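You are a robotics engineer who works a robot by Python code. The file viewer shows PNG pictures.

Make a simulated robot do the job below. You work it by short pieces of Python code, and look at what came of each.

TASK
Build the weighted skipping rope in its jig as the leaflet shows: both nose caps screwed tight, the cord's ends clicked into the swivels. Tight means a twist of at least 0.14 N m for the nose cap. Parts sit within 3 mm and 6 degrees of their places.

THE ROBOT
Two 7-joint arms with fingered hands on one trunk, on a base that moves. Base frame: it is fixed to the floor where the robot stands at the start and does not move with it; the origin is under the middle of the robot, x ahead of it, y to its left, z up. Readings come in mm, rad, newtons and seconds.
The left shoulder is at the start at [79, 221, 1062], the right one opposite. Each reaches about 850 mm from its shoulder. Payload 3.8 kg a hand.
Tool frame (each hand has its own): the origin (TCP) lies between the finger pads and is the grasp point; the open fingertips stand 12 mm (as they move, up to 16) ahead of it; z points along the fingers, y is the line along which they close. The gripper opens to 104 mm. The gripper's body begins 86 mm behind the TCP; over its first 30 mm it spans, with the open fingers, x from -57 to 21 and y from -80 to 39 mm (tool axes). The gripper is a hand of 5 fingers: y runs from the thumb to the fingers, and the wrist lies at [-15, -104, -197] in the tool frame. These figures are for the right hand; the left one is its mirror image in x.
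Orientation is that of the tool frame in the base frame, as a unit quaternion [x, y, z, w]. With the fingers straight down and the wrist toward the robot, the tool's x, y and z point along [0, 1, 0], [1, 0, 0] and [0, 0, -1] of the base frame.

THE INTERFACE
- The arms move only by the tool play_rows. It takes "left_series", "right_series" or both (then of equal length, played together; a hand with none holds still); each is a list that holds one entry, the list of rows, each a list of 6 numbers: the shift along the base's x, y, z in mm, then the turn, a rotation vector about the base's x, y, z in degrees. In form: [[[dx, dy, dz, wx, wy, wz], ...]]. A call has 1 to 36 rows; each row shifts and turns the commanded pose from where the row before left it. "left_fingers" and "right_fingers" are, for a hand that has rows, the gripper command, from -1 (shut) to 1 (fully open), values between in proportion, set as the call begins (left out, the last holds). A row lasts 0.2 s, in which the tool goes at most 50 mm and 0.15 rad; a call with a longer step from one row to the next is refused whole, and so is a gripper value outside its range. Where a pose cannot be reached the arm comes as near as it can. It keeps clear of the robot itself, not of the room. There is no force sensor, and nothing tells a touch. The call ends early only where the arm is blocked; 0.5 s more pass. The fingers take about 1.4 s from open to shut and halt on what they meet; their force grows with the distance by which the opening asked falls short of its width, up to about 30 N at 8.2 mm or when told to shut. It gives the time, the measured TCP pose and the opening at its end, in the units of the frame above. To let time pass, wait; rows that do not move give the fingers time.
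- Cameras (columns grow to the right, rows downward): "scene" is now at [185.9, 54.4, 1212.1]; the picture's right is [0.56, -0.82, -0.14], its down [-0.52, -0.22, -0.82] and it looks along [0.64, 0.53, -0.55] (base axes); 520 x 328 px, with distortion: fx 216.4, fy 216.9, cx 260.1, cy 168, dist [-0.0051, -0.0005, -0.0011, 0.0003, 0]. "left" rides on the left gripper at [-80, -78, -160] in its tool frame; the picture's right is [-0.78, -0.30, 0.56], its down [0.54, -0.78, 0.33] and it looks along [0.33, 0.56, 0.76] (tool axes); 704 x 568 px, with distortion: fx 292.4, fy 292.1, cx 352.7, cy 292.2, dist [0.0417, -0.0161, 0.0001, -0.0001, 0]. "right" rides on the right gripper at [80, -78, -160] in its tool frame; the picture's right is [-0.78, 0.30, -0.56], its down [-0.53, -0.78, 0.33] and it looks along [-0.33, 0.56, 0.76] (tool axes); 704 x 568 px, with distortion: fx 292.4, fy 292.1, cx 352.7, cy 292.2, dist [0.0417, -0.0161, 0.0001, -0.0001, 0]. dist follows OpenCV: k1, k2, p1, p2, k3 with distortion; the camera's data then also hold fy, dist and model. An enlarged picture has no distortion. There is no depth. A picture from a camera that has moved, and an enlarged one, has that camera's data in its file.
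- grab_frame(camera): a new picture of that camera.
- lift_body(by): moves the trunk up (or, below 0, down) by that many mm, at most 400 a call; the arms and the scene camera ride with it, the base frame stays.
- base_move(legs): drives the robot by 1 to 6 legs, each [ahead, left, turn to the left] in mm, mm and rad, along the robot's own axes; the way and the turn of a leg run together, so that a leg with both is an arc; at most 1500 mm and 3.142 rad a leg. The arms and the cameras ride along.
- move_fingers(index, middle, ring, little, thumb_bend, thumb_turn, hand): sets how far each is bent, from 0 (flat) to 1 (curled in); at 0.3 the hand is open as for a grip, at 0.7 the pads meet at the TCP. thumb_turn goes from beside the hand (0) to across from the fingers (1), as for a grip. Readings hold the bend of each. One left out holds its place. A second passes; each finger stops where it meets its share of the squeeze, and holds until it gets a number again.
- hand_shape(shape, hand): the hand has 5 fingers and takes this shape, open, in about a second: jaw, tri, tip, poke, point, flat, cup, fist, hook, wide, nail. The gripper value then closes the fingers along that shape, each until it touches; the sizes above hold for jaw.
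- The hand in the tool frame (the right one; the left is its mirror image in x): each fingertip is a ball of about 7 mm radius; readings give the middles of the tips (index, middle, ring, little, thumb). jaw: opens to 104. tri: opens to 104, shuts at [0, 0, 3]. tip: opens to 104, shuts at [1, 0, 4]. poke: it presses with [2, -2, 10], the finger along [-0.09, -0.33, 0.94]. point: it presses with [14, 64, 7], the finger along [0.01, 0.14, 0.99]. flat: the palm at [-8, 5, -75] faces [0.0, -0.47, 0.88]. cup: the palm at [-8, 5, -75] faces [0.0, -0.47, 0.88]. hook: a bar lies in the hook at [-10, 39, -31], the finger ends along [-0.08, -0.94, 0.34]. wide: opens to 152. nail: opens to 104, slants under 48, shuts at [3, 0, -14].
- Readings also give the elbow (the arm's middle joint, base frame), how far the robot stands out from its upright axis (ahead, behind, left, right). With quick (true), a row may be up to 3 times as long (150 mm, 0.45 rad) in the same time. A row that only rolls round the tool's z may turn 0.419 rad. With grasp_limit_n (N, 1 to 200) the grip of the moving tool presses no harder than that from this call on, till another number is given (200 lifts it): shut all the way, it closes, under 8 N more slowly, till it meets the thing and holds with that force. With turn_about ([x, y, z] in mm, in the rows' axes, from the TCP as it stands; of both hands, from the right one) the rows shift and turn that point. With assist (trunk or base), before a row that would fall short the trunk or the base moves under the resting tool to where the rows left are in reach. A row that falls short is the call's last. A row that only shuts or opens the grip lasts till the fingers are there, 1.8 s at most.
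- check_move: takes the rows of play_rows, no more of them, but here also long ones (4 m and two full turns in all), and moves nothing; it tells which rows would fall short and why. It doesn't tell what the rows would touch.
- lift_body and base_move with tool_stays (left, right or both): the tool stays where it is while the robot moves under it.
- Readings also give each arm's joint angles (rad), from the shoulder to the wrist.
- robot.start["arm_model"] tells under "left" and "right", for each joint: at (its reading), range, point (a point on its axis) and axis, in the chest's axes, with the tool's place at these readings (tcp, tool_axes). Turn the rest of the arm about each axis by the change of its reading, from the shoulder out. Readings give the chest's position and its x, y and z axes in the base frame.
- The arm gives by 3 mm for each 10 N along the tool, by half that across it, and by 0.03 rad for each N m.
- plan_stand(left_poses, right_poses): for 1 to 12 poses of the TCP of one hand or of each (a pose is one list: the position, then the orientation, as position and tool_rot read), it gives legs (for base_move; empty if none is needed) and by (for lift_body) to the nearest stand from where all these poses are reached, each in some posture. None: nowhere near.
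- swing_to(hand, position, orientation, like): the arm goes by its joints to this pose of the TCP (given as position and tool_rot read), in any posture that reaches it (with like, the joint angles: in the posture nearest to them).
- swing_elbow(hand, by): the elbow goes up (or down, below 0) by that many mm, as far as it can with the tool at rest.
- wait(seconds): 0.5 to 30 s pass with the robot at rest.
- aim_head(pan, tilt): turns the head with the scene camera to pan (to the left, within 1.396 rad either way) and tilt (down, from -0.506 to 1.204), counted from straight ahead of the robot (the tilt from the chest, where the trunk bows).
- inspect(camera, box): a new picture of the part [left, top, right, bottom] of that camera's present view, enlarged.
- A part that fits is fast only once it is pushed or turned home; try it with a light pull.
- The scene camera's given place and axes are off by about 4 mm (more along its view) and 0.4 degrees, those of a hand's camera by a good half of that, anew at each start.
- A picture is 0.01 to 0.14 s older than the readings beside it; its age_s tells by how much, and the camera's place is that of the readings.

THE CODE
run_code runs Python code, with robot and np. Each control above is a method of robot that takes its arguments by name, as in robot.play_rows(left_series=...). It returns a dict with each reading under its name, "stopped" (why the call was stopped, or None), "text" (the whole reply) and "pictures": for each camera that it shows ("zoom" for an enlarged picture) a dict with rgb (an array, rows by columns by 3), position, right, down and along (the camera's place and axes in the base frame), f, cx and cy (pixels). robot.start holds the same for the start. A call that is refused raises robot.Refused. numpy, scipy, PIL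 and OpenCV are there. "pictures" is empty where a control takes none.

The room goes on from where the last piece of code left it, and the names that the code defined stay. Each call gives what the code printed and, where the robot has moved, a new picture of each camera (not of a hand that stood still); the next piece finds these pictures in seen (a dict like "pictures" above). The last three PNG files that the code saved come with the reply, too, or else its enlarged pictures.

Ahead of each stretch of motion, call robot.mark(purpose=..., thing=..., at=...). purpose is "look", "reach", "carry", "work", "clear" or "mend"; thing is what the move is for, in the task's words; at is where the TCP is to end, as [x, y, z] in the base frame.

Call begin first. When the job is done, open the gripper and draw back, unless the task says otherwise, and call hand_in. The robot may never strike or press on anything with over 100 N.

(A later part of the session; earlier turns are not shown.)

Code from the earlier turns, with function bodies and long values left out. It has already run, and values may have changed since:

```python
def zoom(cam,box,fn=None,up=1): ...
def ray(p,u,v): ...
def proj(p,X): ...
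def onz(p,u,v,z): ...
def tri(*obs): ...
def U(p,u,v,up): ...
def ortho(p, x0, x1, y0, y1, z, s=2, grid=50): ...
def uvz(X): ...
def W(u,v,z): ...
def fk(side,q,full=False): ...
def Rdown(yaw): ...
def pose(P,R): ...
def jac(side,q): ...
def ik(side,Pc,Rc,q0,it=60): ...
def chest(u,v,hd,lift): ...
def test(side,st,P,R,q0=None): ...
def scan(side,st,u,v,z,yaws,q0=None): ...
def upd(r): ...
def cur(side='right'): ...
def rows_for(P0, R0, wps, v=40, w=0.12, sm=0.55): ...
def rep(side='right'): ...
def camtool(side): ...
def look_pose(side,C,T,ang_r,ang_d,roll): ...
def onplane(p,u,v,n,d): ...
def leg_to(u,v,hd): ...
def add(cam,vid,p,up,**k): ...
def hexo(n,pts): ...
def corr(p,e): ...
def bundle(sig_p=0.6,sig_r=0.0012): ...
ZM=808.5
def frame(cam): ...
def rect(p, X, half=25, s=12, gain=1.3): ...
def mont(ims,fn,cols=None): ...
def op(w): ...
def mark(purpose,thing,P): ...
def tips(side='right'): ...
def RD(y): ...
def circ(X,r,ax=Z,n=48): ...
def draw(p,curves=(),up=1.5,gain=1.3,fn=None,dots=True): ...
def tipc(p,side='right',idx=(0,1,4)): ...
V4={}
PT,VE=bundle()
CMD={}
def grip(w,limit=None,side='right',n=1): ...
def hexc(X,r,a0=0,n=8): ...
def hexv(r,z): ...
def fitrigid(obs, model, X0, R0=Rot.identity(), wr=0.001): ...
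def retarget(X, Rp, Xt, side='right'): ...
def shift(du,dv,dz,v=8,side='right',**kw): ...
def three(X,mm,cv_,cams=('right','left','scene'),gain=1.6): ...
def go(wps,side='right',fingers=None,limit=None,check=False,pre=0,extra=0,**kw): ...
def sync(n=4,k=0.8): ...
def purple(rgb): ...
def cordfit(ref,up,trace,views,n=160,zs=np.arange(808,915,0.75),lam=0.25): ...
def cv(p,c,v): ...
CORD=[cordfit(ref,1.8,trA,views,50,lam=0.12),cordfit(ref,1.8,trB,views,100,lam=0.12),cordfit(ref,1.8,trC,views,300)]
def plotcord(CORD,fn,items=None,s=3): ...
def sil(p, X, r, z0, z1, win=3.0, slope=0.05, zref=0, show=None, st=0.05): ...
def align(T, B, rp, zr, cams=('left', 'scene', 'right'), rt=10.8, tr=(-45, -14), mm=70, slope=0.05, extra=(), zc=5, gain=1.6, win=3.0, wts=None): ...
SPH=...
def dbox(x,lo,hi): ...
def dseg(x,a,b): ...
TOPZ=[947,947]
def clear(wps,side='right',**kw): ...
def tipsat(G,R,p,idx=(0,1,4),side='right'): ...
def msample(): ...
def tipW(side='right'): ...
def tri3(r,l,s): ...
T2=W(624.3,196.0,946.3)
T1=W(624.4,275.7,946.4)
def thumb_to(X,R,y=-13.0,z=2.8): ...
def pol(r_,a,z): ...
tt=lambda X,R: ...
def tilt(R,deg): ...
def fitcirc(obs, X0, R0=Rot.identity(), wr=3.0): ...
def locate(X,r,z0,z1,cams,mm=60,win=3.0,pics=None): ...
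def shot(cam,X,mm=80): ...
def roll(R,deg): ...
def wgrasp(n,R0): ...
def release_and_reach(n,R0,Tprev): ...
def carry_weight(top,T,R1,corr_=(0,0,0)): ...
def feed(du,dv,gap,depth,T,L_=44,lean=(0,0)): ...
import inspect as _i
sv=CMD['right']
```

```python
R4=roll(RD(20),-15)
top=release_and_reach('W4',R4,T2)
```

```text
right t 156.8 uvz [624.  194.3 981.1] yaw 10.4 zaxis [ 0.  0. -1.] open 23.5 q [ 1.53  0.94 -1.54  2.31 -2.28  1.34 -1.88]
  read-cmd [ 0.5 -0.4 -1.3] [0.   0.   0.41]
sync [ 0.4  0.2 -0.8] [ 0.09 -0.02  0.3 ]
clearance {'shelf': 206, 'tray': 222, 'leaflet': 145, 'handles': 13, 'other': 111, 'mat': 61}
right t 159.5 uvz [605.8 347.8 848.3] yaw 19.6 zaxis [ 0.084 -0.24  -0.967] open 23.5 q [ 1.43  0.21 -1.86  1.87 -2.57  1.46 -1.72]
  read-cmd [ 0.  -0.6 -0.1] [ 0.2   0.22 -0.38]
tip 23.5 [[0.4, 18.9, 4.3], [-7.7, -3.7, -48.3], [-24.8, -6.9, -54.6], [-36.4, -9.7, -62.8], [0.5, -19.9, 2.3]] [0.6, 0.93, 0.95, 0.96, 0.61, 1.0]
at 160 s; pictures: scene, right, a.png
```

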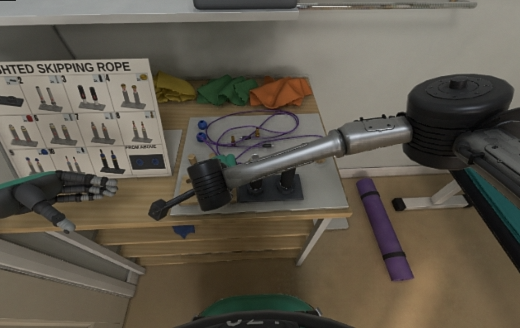

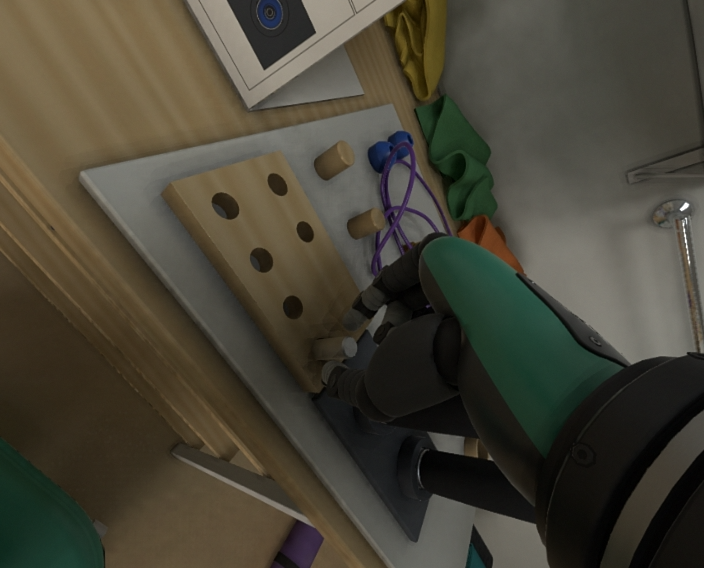

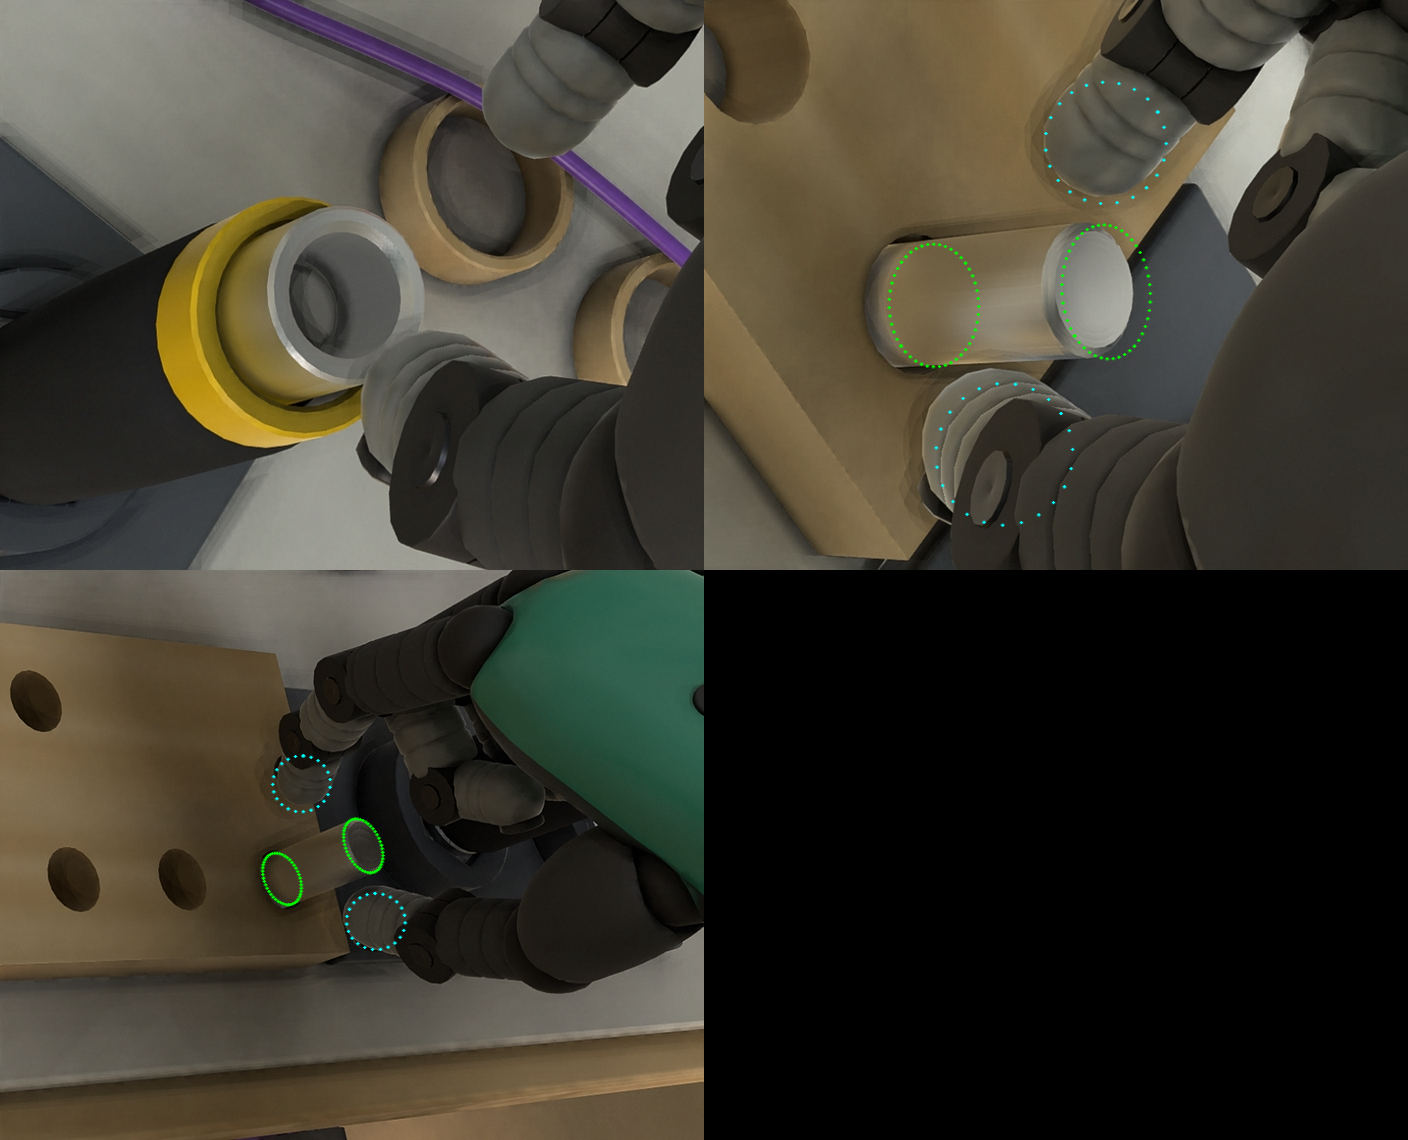

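```python
mark('reach','weight',CMD['right'][0]); grip(8)
carry_weight(top,T1,R4,(0,-0.5,0))
```

```text
right t 160.8 uvz [606.1 347.7 848.5] yaw 19.6 zaxis [ 0.084 -0.24  -0.967] open 10.4 q [ 1.43  0.21 -1.86  1.87 -2.57  1.46 -1.72]
tip 10.4 [[1.4, 10.3, 4.7], [-8.3, -4.8, -53.2], [-25.3, -7.0, -60.6], [-35.3, -7.6, -66.1], [0.5, -13.1, 1.7]] [0.68, 0.97, 0.98, 0.99, 0.65, 1.0]
clearance {'shelf': 206, 'tray': 220, 'leaflet': 145, 'handles': 15, 'other': 111, 'mat': 63}
right t 163.3 uvz [628.8 277.4 990.5] yaw 19.6 zaxis [ 0.084 -0.24  -0.967] open 12.4 q [ 1.65  0.51 -1.63  2.13 -2.29  1.55 -1.93]
  read-cmd [2.9 0.6 0.7] [ 0.2   0.22 -0.38]
tip 12.4 [[0.9, 11.1, 3.1], [-8.2, -2.3, -59.9], [-25.3, -5.4, -66.2], [-37.0, -5.4, -71.7], [1.3, -13.5, 2.6]] [0.67, 1.0, 1.0, 1.0, 0.65, 1.0]
left: target 0.35 part 2.30 lean 2.3 r 6.95 -> 1.95
at 163 s; pictures: scene, right, a.png, b.png, c.png
```

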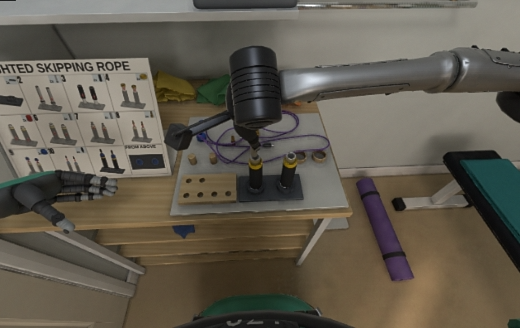

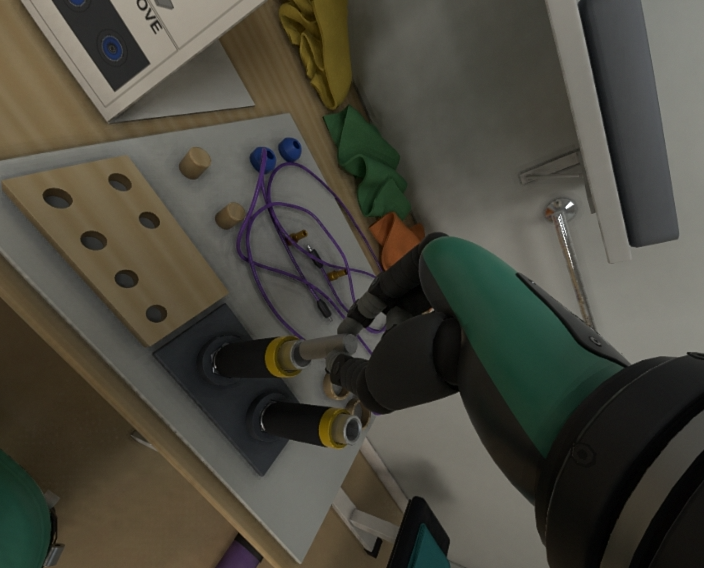

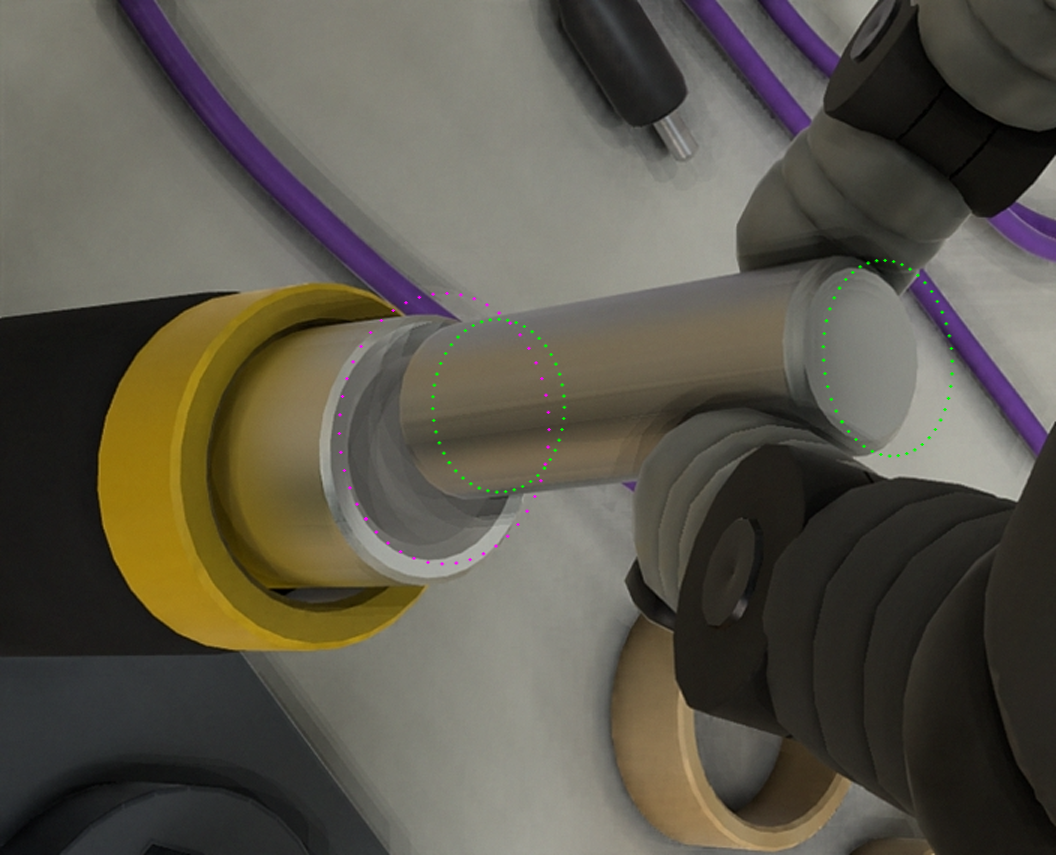

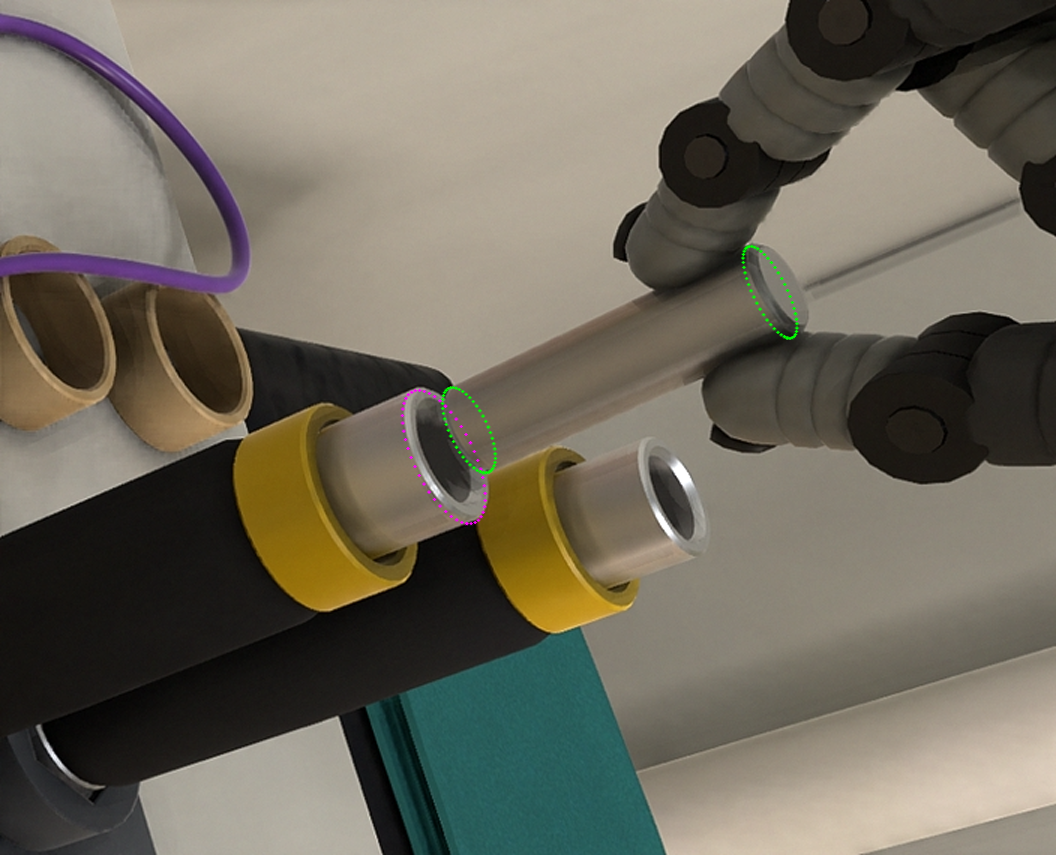

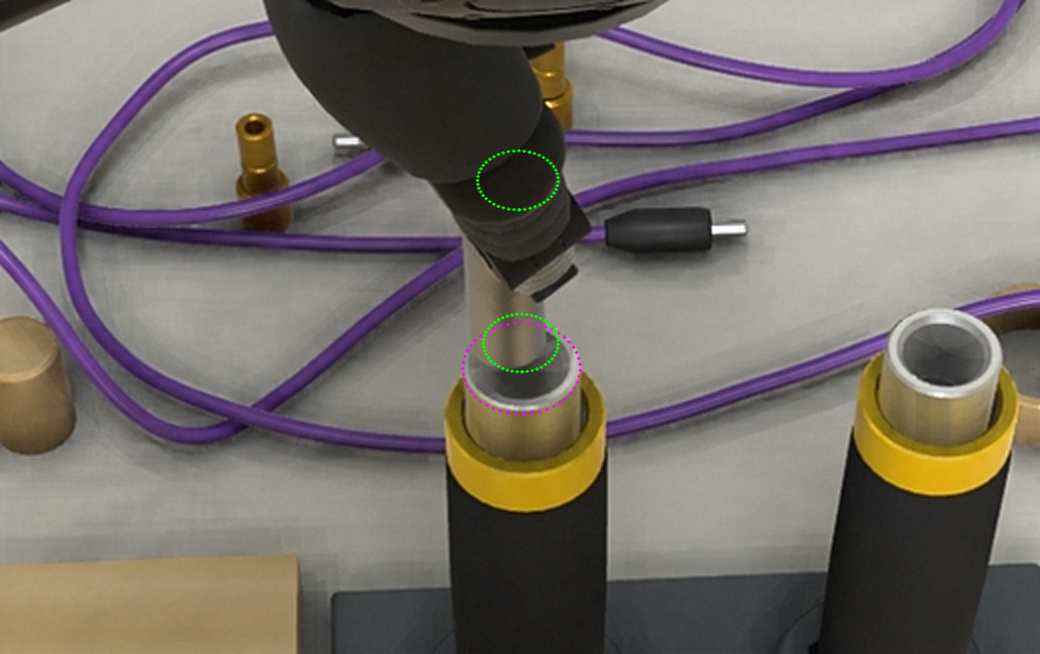

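```python
feed(-1.5,-2.3,3.5,26,T1,lean=(1.8,2.2))
```

```text
right t 165.2 uvz [623.5 273.6 958.6] yaw 19.6 zaxis [ 0.084 -0.24  -0.967] open 10.8 q [ 1.59  0.52 -1.67  2.14 -2.38  1.53 -1.91]
  read-cmd [ 0.1  0.3 -1.7] [ 0.2   0.22 -0.38]
at 165 s; pictures: scene, right, a.png
```

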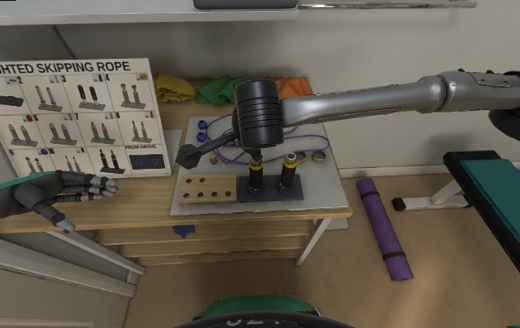

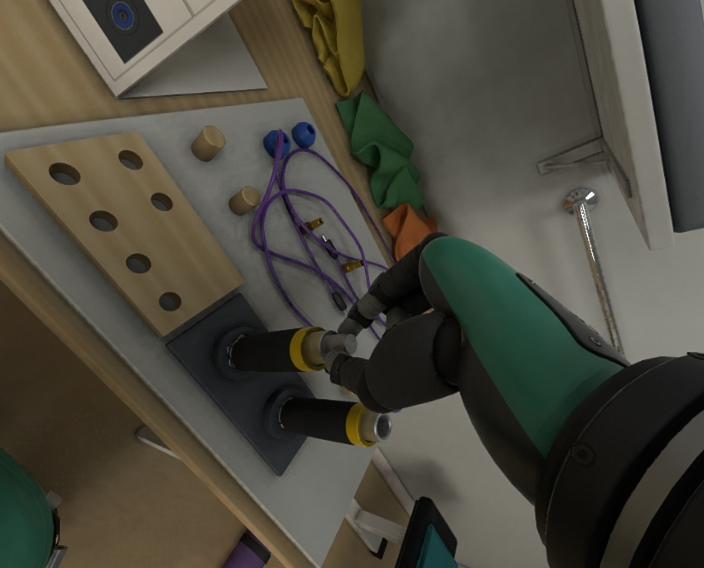

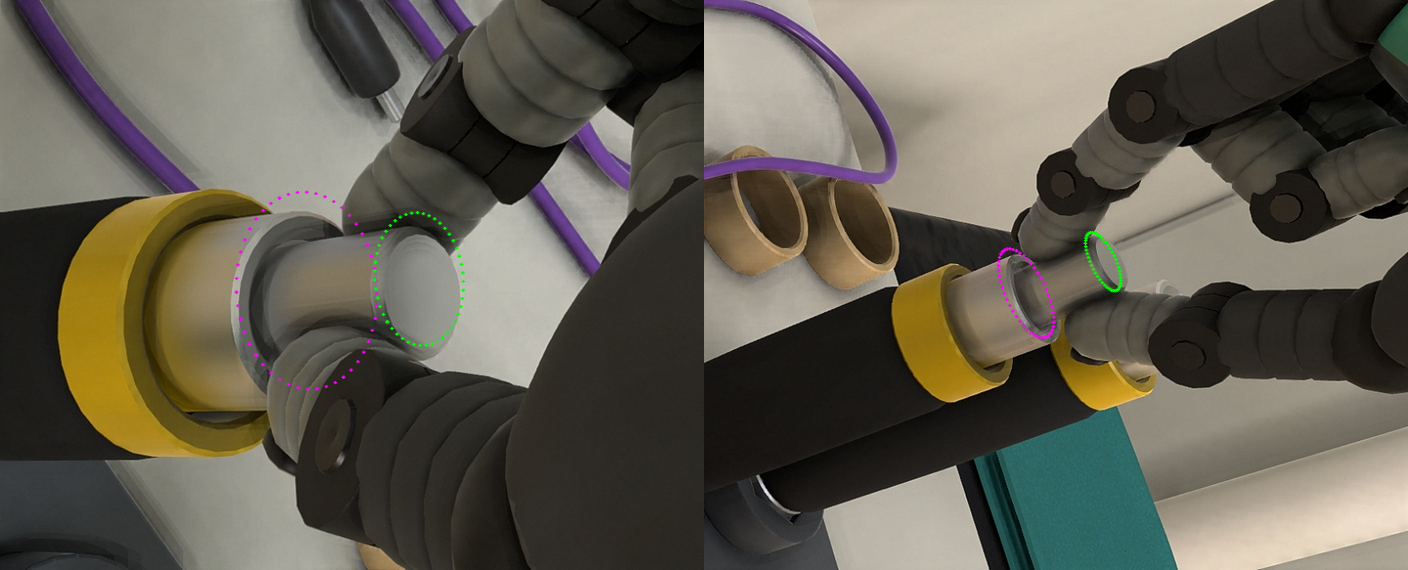

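```python
X=(PT['V1']+PT['V2'])/2-[0,0,15]
cv_=[circ(PT['V1'],4),circ(PT['V2'],4)]
three(X,85,cv_,gain=1.6)
print(type(CORD), getattr(CORD,'shape',None))
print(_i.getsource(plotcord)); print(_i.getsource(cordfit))
```

```text
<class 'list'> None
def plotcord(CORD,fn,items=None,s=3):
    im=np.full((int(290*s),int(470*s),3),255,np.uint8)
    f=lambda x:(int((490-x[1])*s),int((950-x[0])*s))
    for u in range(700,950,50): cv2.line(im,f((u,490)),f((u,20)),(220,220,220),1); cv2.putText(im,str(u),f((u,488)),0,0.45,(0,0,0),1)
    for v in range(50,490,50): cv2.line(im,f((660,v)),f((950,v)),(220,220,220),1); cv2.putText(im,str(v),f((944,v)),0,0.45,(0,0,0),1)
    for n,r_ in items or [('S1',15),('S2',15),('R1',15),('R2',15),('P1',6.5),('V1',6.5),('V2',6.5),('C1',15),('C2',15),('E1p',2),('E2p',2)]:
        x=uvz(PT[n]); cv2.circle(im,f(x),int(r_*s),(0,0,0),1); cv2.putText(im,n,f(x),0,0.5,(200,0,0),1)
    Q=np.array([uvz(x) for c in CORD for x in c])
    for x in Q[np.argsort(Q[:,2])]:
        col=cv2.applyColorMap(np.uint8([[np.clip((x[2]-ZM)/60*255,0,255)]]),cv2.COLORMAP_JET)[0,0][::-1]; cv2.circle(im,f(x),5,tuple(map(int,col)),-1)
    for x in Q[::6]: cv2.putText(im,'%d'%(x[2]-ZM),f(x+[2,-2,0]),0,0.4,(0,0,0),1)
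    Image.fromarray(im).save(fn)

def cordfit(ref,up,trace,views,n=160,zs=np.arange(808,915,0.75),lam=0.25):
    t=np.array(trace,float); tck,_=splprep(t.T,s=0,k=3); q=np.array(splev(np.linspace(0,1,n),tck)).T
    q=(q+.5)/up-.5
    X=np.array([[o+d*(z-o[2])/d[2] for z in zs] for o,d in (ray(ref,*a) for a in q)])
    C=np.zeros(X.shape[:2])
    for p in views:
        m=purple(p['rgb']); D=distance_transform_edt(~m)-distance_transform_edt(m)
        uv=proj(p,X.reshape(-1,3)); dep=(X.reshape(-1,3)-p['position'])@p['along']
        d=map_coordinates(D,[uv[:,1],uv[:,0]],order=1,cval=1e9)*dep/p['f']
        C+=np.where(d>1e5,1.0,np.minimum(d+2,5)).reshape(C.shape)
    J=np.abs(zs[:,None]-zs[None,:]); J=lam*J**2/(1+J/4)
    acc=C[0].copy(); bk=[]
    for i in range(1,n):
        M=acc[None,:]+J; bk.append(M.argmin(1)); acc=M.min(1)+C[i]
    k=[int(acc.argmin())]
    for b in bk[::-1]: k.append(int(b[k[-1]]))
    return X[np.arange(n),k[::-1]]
at 165 s; pictures: a.png, b.png, c.png
```

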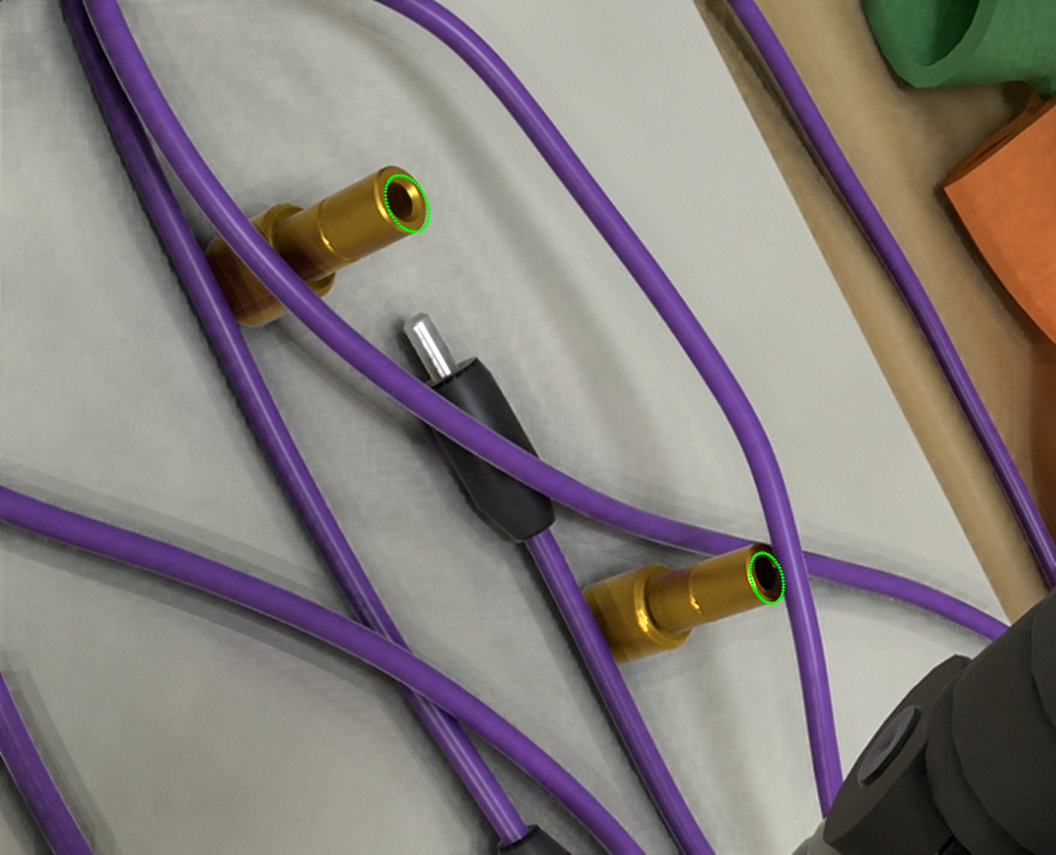

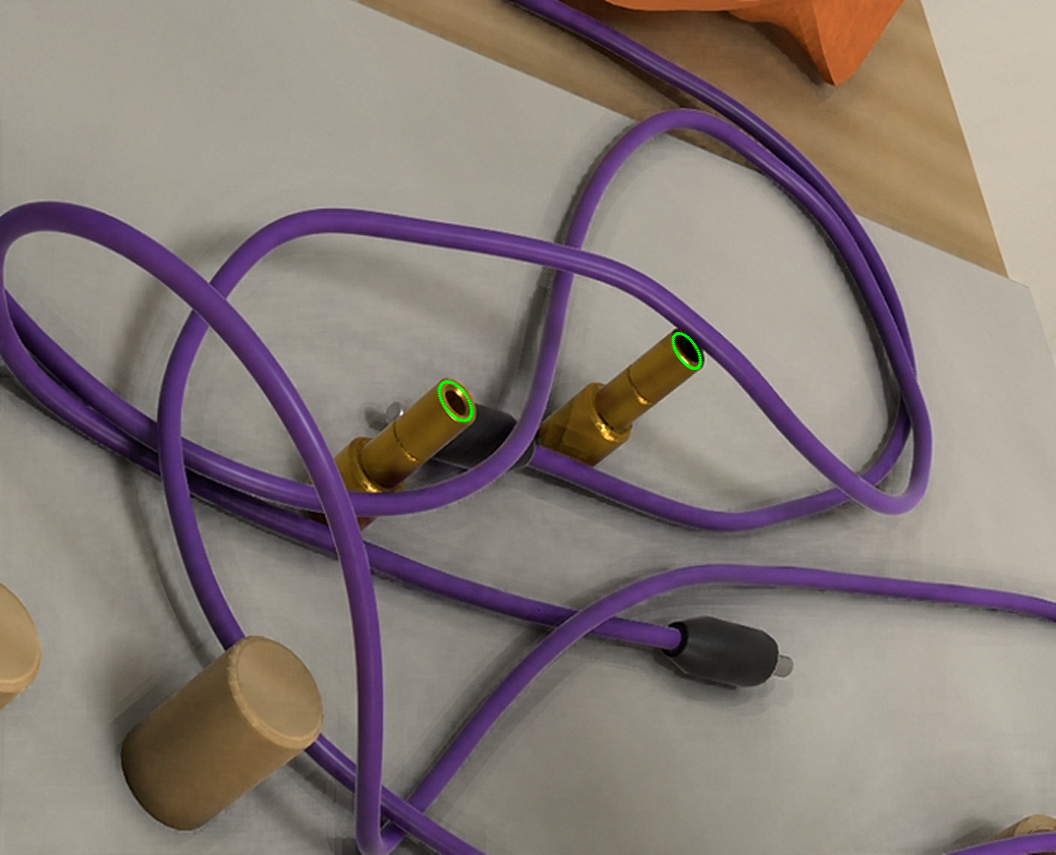

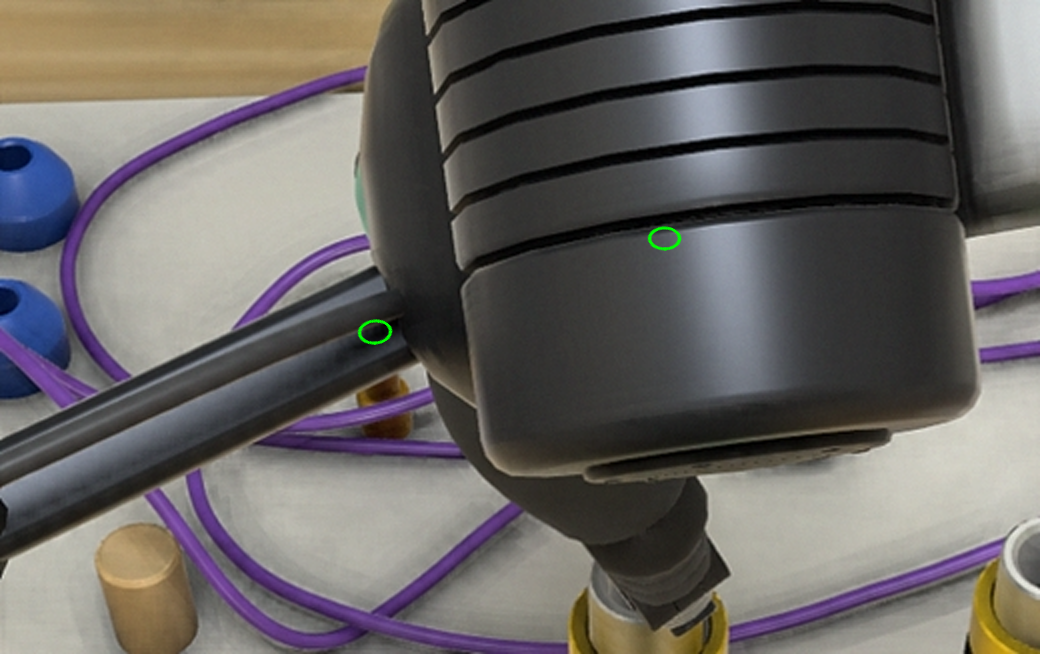

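```python
pr,pl=V4['right'],V4['left']
for n in ('V1','V2'):
    b=PT[n].copy(); b[2]=ZM
    for p in (pr,pl):
        try:
            print(n,[np.round(x,2) for x in sil(p,b,4.5,25,34,slope=0,win=2)[1:]],[np.round(x,2) for x in sil(p,b,7,9,13,slope=0,win=2)[1:]])
        except Exception as e: print(e)
# the strand over V1
tr=[(400,0),(480,62),(560,160),(650,275),(730,390),(768,470),(790,560),(808,660),(828,800)]
S_top=cordfit(pr,1.5,tr,[pl],n=40)
print(np.round([uvz(x)-[0,0,ZM] for x in S_top[::2]],1))
plotcord(CORD+[S_top],'a.png',items=[('S1',10),('S2',10),('V1',7),('V2',7),('C1',15),('C2',15),('E1p',2),('E2p',2)])
```

```text
V1 [np.float64(0.9), np.float64(0.0), np.float64(4.8)] [np.float64(0.65), np.float64(0.0), np.float64(6.75)]
V1 [np.float64(0.15), np.float64(0.0), np.float64(4.7)] [np.float64(0.1), np.float64(0.0), np.float64(6.95)]
V2 [np.float64(0.85), np.float64(0.0), np.float64(4.7)] [np.float64(1.3), np.float64(0.0), np.float64(6.3)]
V2 [np.float64(-0.3), np.float64(0.0), np.float64(4.75)] [np.float64(-0.8), np.float64(0.0), np.float64(7.5)]
[[829.6 362.7  20.5]
 [833.3 356.6  22. ]
 [836.3 350.   22.7]
 [839.2 343.1  22.7]
 [839.4 336.1  24.3]
 [839.5 329.   25.7]
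 [837.8 322.1  28.7]
 [837.1 315.1  31. ]
 [835.3 308.2  34. ]
 [834.2 301.2  36.3]
 [833.7 294.1  37.7]
 [832.5 287.   39.3]
 [832.2 279.5  39.3]
 [830.4 272.3  39.3]
 [826.4 265.8  40. ]
 [821.9 259.5  40.7]
 [819.2 252.6  40. ]
 [817.3 245.5  38.5]
 [815.2 238.4  37. ]
 [812.9 231.3  35.5]]
at 165 s; pictures: a.png
```

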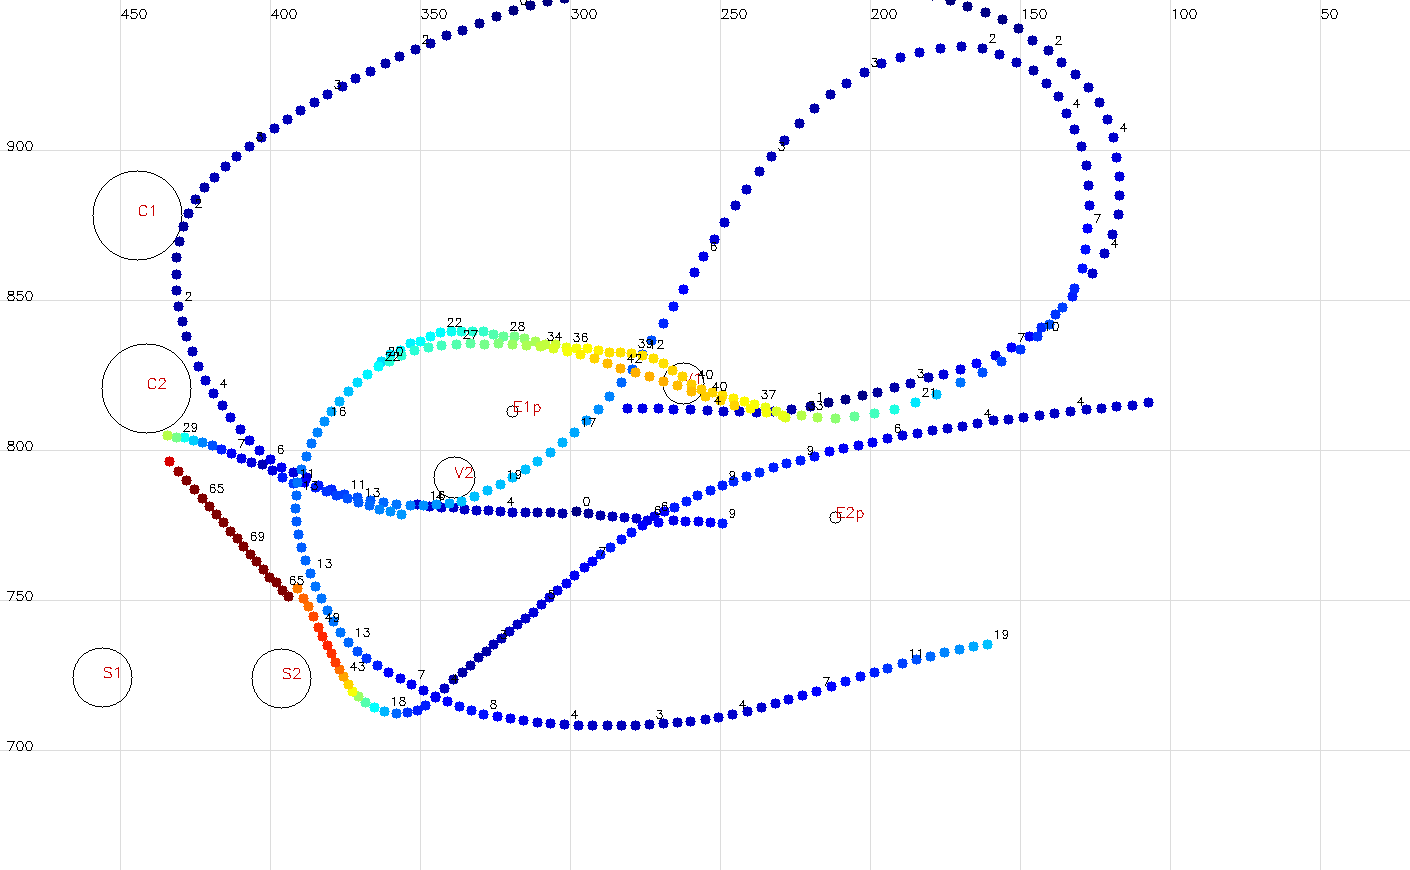

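```python
P=CMD['right'][0]; mark('clear','weight',P+[0,0,24])
go([(P+[0,0,24],None,14)],fingers=op(24),pre=3); sync(); msample()
ims=[draw(shot('right',T1,50),[],1,1.4)]
R0=RD(-3); Sg=W(832.8,291,ZM+33); G=Sg-R0.apply([0.4,-0.8,3.3])
wp=[(W(700,280,985),None),(G+W(-8,0,60),R0),(G+[0,0,22],None,25),(G,None,10)]
clear(wp); go(wp,check=True)
mark('reach','cord',G); go(wp); tips(); msample()
for c in ('right','left'):
    p=shot(c,Sg,70); V4[c]=p; ims.append(draw(p,[circ(PT['V1'],4.7)]+tipc(p,idx=(0,4)),1,1.4))
mont(ims,'a.png',2)
```

```text
right t 167.6 uvz [625.5 273.3 984.5] yaw 19.6 zaxis [ 0.084 -0.24  -0.967] open 23.9 q [ 1.62  0.53 -1.63  2.15 -2.32  1.56 -1.93]
  read-cmd [2.1 0.1 0.2] [ 0.2   0.22 -0.38]
sync [ 1.   0.1 -0.2] [ 0.16  0.17 -0.3 ]
clearance {'shelf': 88, 'tray': 112, 'leaflet': 113, 'handles': 47, 'other': 224, 'mat': 59}
11 rows: every row is in reach
right t 170.2 uvz [833.7 290.9 844.7] yaw -2.7 zaxis [ 0.006 -0.001 -1.   ] open 23.9 q [ 1.37  0.18 -1.64  1.09 -2.39  1.04 -1.92]
  read-cmd [ 0.1  0.4 -0.1] [ 0.03 -0.32  0.3 ]
tip 23.9 [[-0.1, 19.4, 4.4], [-9.1, -3.9, -47.5], [-25.4, -7.1, -55.1], [-35.5, -7.3, -61.7], [-0.2, -20.1, 2.4]] [0.6, 0.93, 0.95, 0.96, 0.61, 1.0]
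at 170 s; pictures: scene, right, a.png
```

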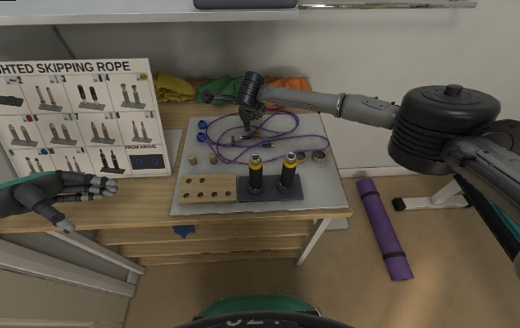

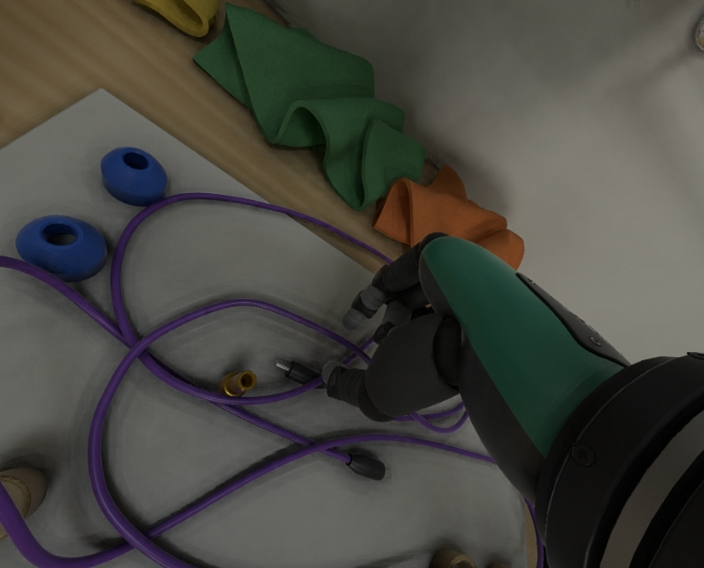

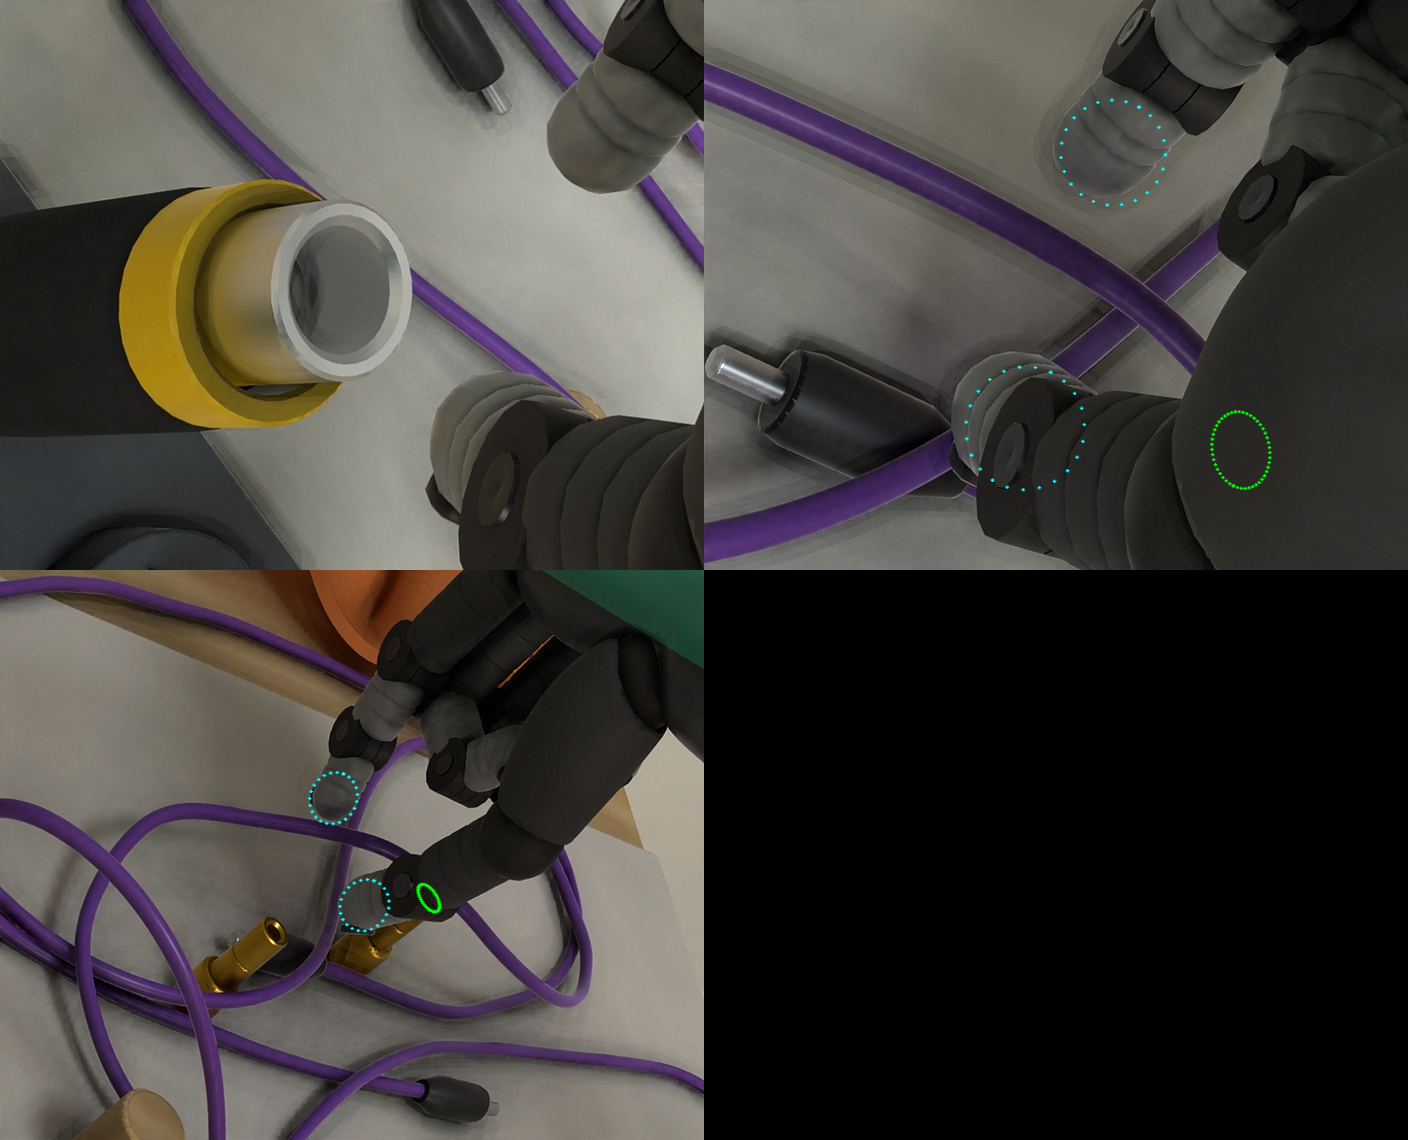

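```python
P=CMD['right'][0]
mark('reach','cord',P+W(2.5,0,0))
go([(P+W(2.5,0,0),None,2)],fingers=op(0.5),extra=2); tips()
P=CMD['right'][0]
E=P+W(34,-6,-12)
mark('carry','cord',E)
go([(P+W(0,0,11),None,5),(P+W(16,-2,14),None,8),(P+W(32,-5,6),None,9),(E,None,7)]); tips(); msample()
three(PT['V1']+W(12,10,-12),70,[circ(PT['V1'],4.7)],gain=1.6)
```

```text
right t 172.5 uvz [835.6 290.2 844.3] yaw -2.7 zaxis [ 0.005 -0.004 -1.   ] open 0.0 q [ 1.37  0.17 -1.64  1.07 -2.39  1.03 -1.92]
  read-cmd [-0.5 -0.4 -0.5] [-0.13 -0.34  0.3 ]
tip 0.0 [[1.7, 5.0, 3.8], [-8.7, -4.1, -55.3], [-24.8, -7.1, -62.3], [-36.2, -7.3, -68.1], [-0.2, -7.4, 2.9]] [0.68, 0.98, 1.0, 1.0, 0.7, 1.0]
right t 175.1 uvz [870.5 285.7 832.4] yaw -2.7 zaxis [ 0.005 -0.004 -1.   ] open 0.0 q [ 1.36  0.05 -1.62  0.78 -2.32  0.92 -2.07]
  read-cmd [ 0.4  1.1 -0.4] [-0.13 -0.34  0.3 ]
tip 0.0 [[1.7, 5.0, 3.8], [-8.7, -2.0, -58.7], [-24.9, -4.4, -64.8], [-37.1, -5.1, -71.0], [-0.2, -7.4, 2.9]] [0.68, 1.0, 1.0, 1.0, 0.7, 1.0]
at 175 s; pictures: scene, right, a.png, b.png, c.png
```

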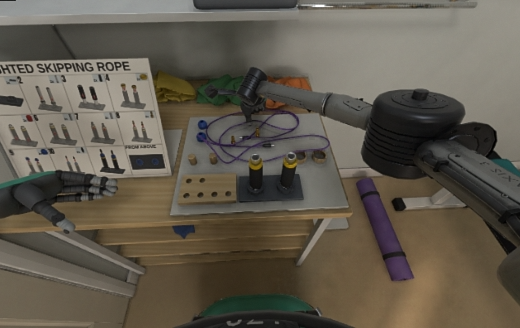

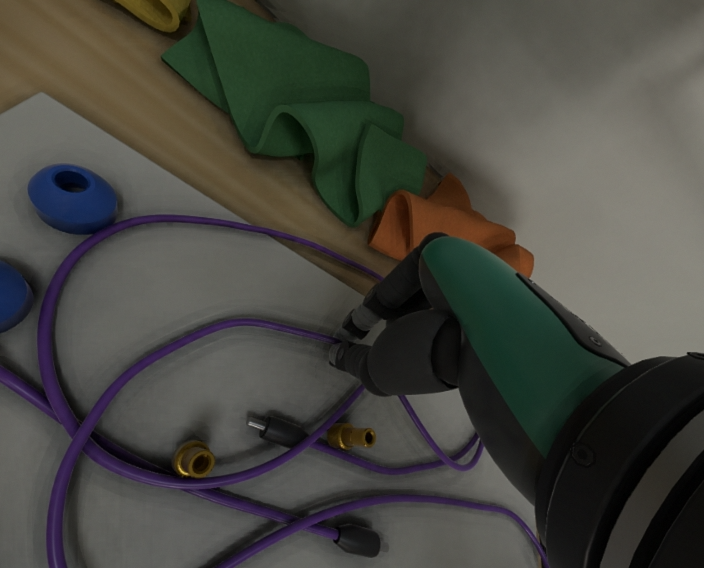

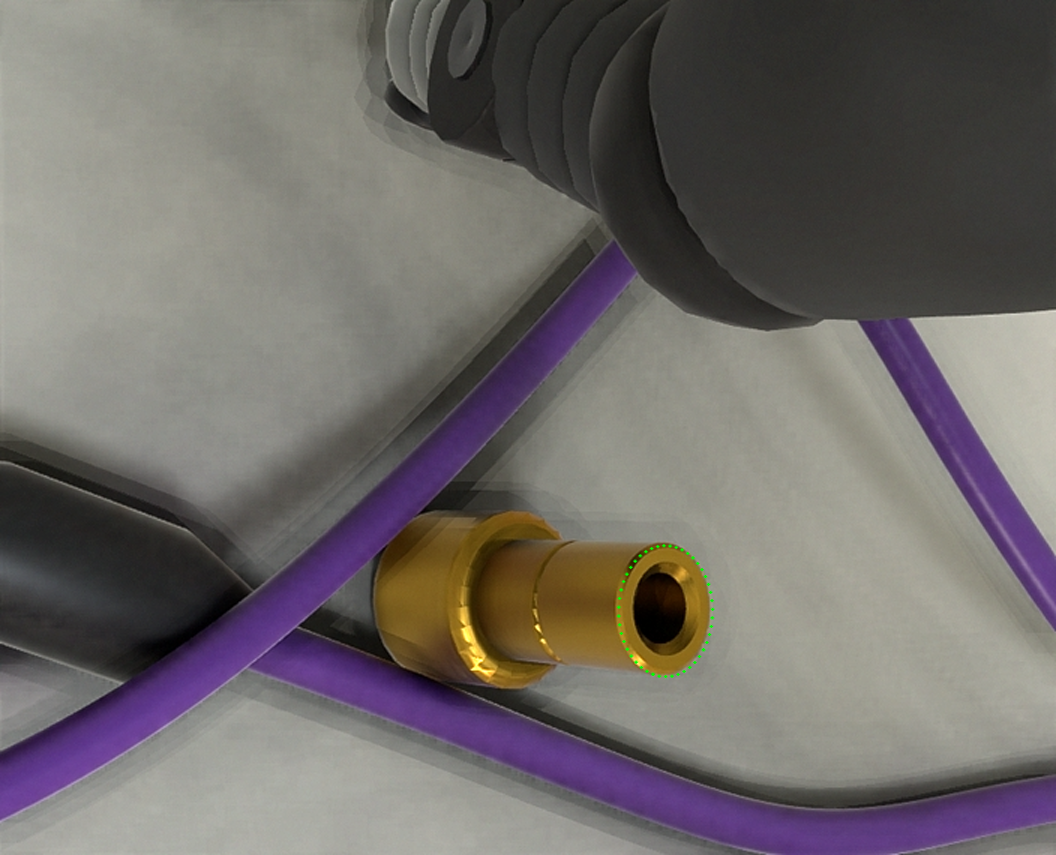

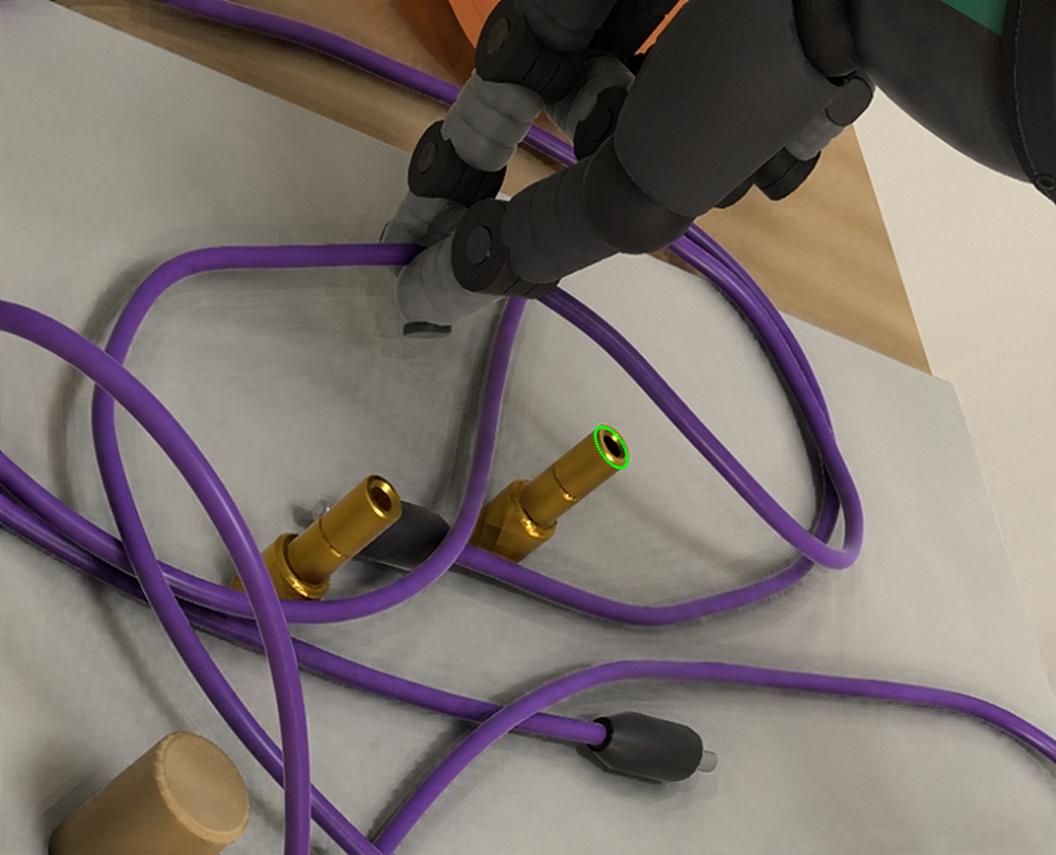

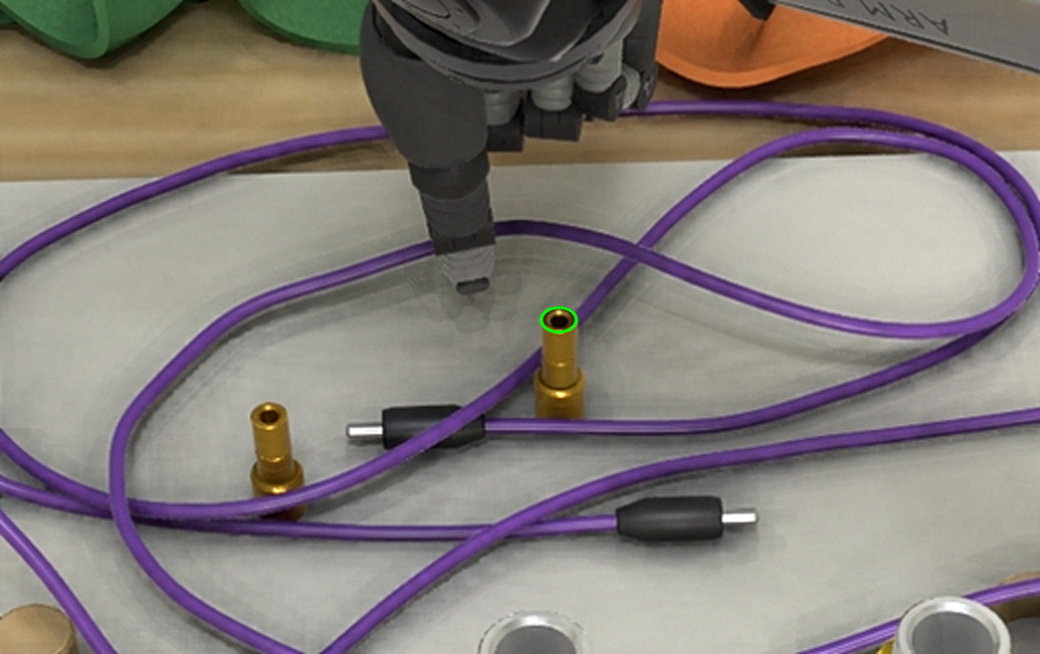

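```python
P=CMD['right'][0]; mark('clear','cord',P)
grip(21)
three(PT['V1']+W(22,10,-12),70,[circ(PT['V1'],4.7)],gain=1.6)
```

```text
right t 176.1 uvz [870.6 285.4 832.6] yaw -2.8 zaxis [ 0.007 -0.002 -1.   ] open 20.5 q [ 1.36  0.05 -1.62  0.79 -2.32  0.92 -2.07]
tip 20.5 [[0.5, 18.0, 3.8], [-8.7, -3.4, -46.2], [-24.2, -6.6, -56.5], [-35.7, -7.9, -62.2], [-0.2, -20.1, 3.3]] [0.6, 0.93, 0.95, 0.96, 0.62, 1.0]
at 176 s; pictures: scene, right, a.png, b.png, c.png
```

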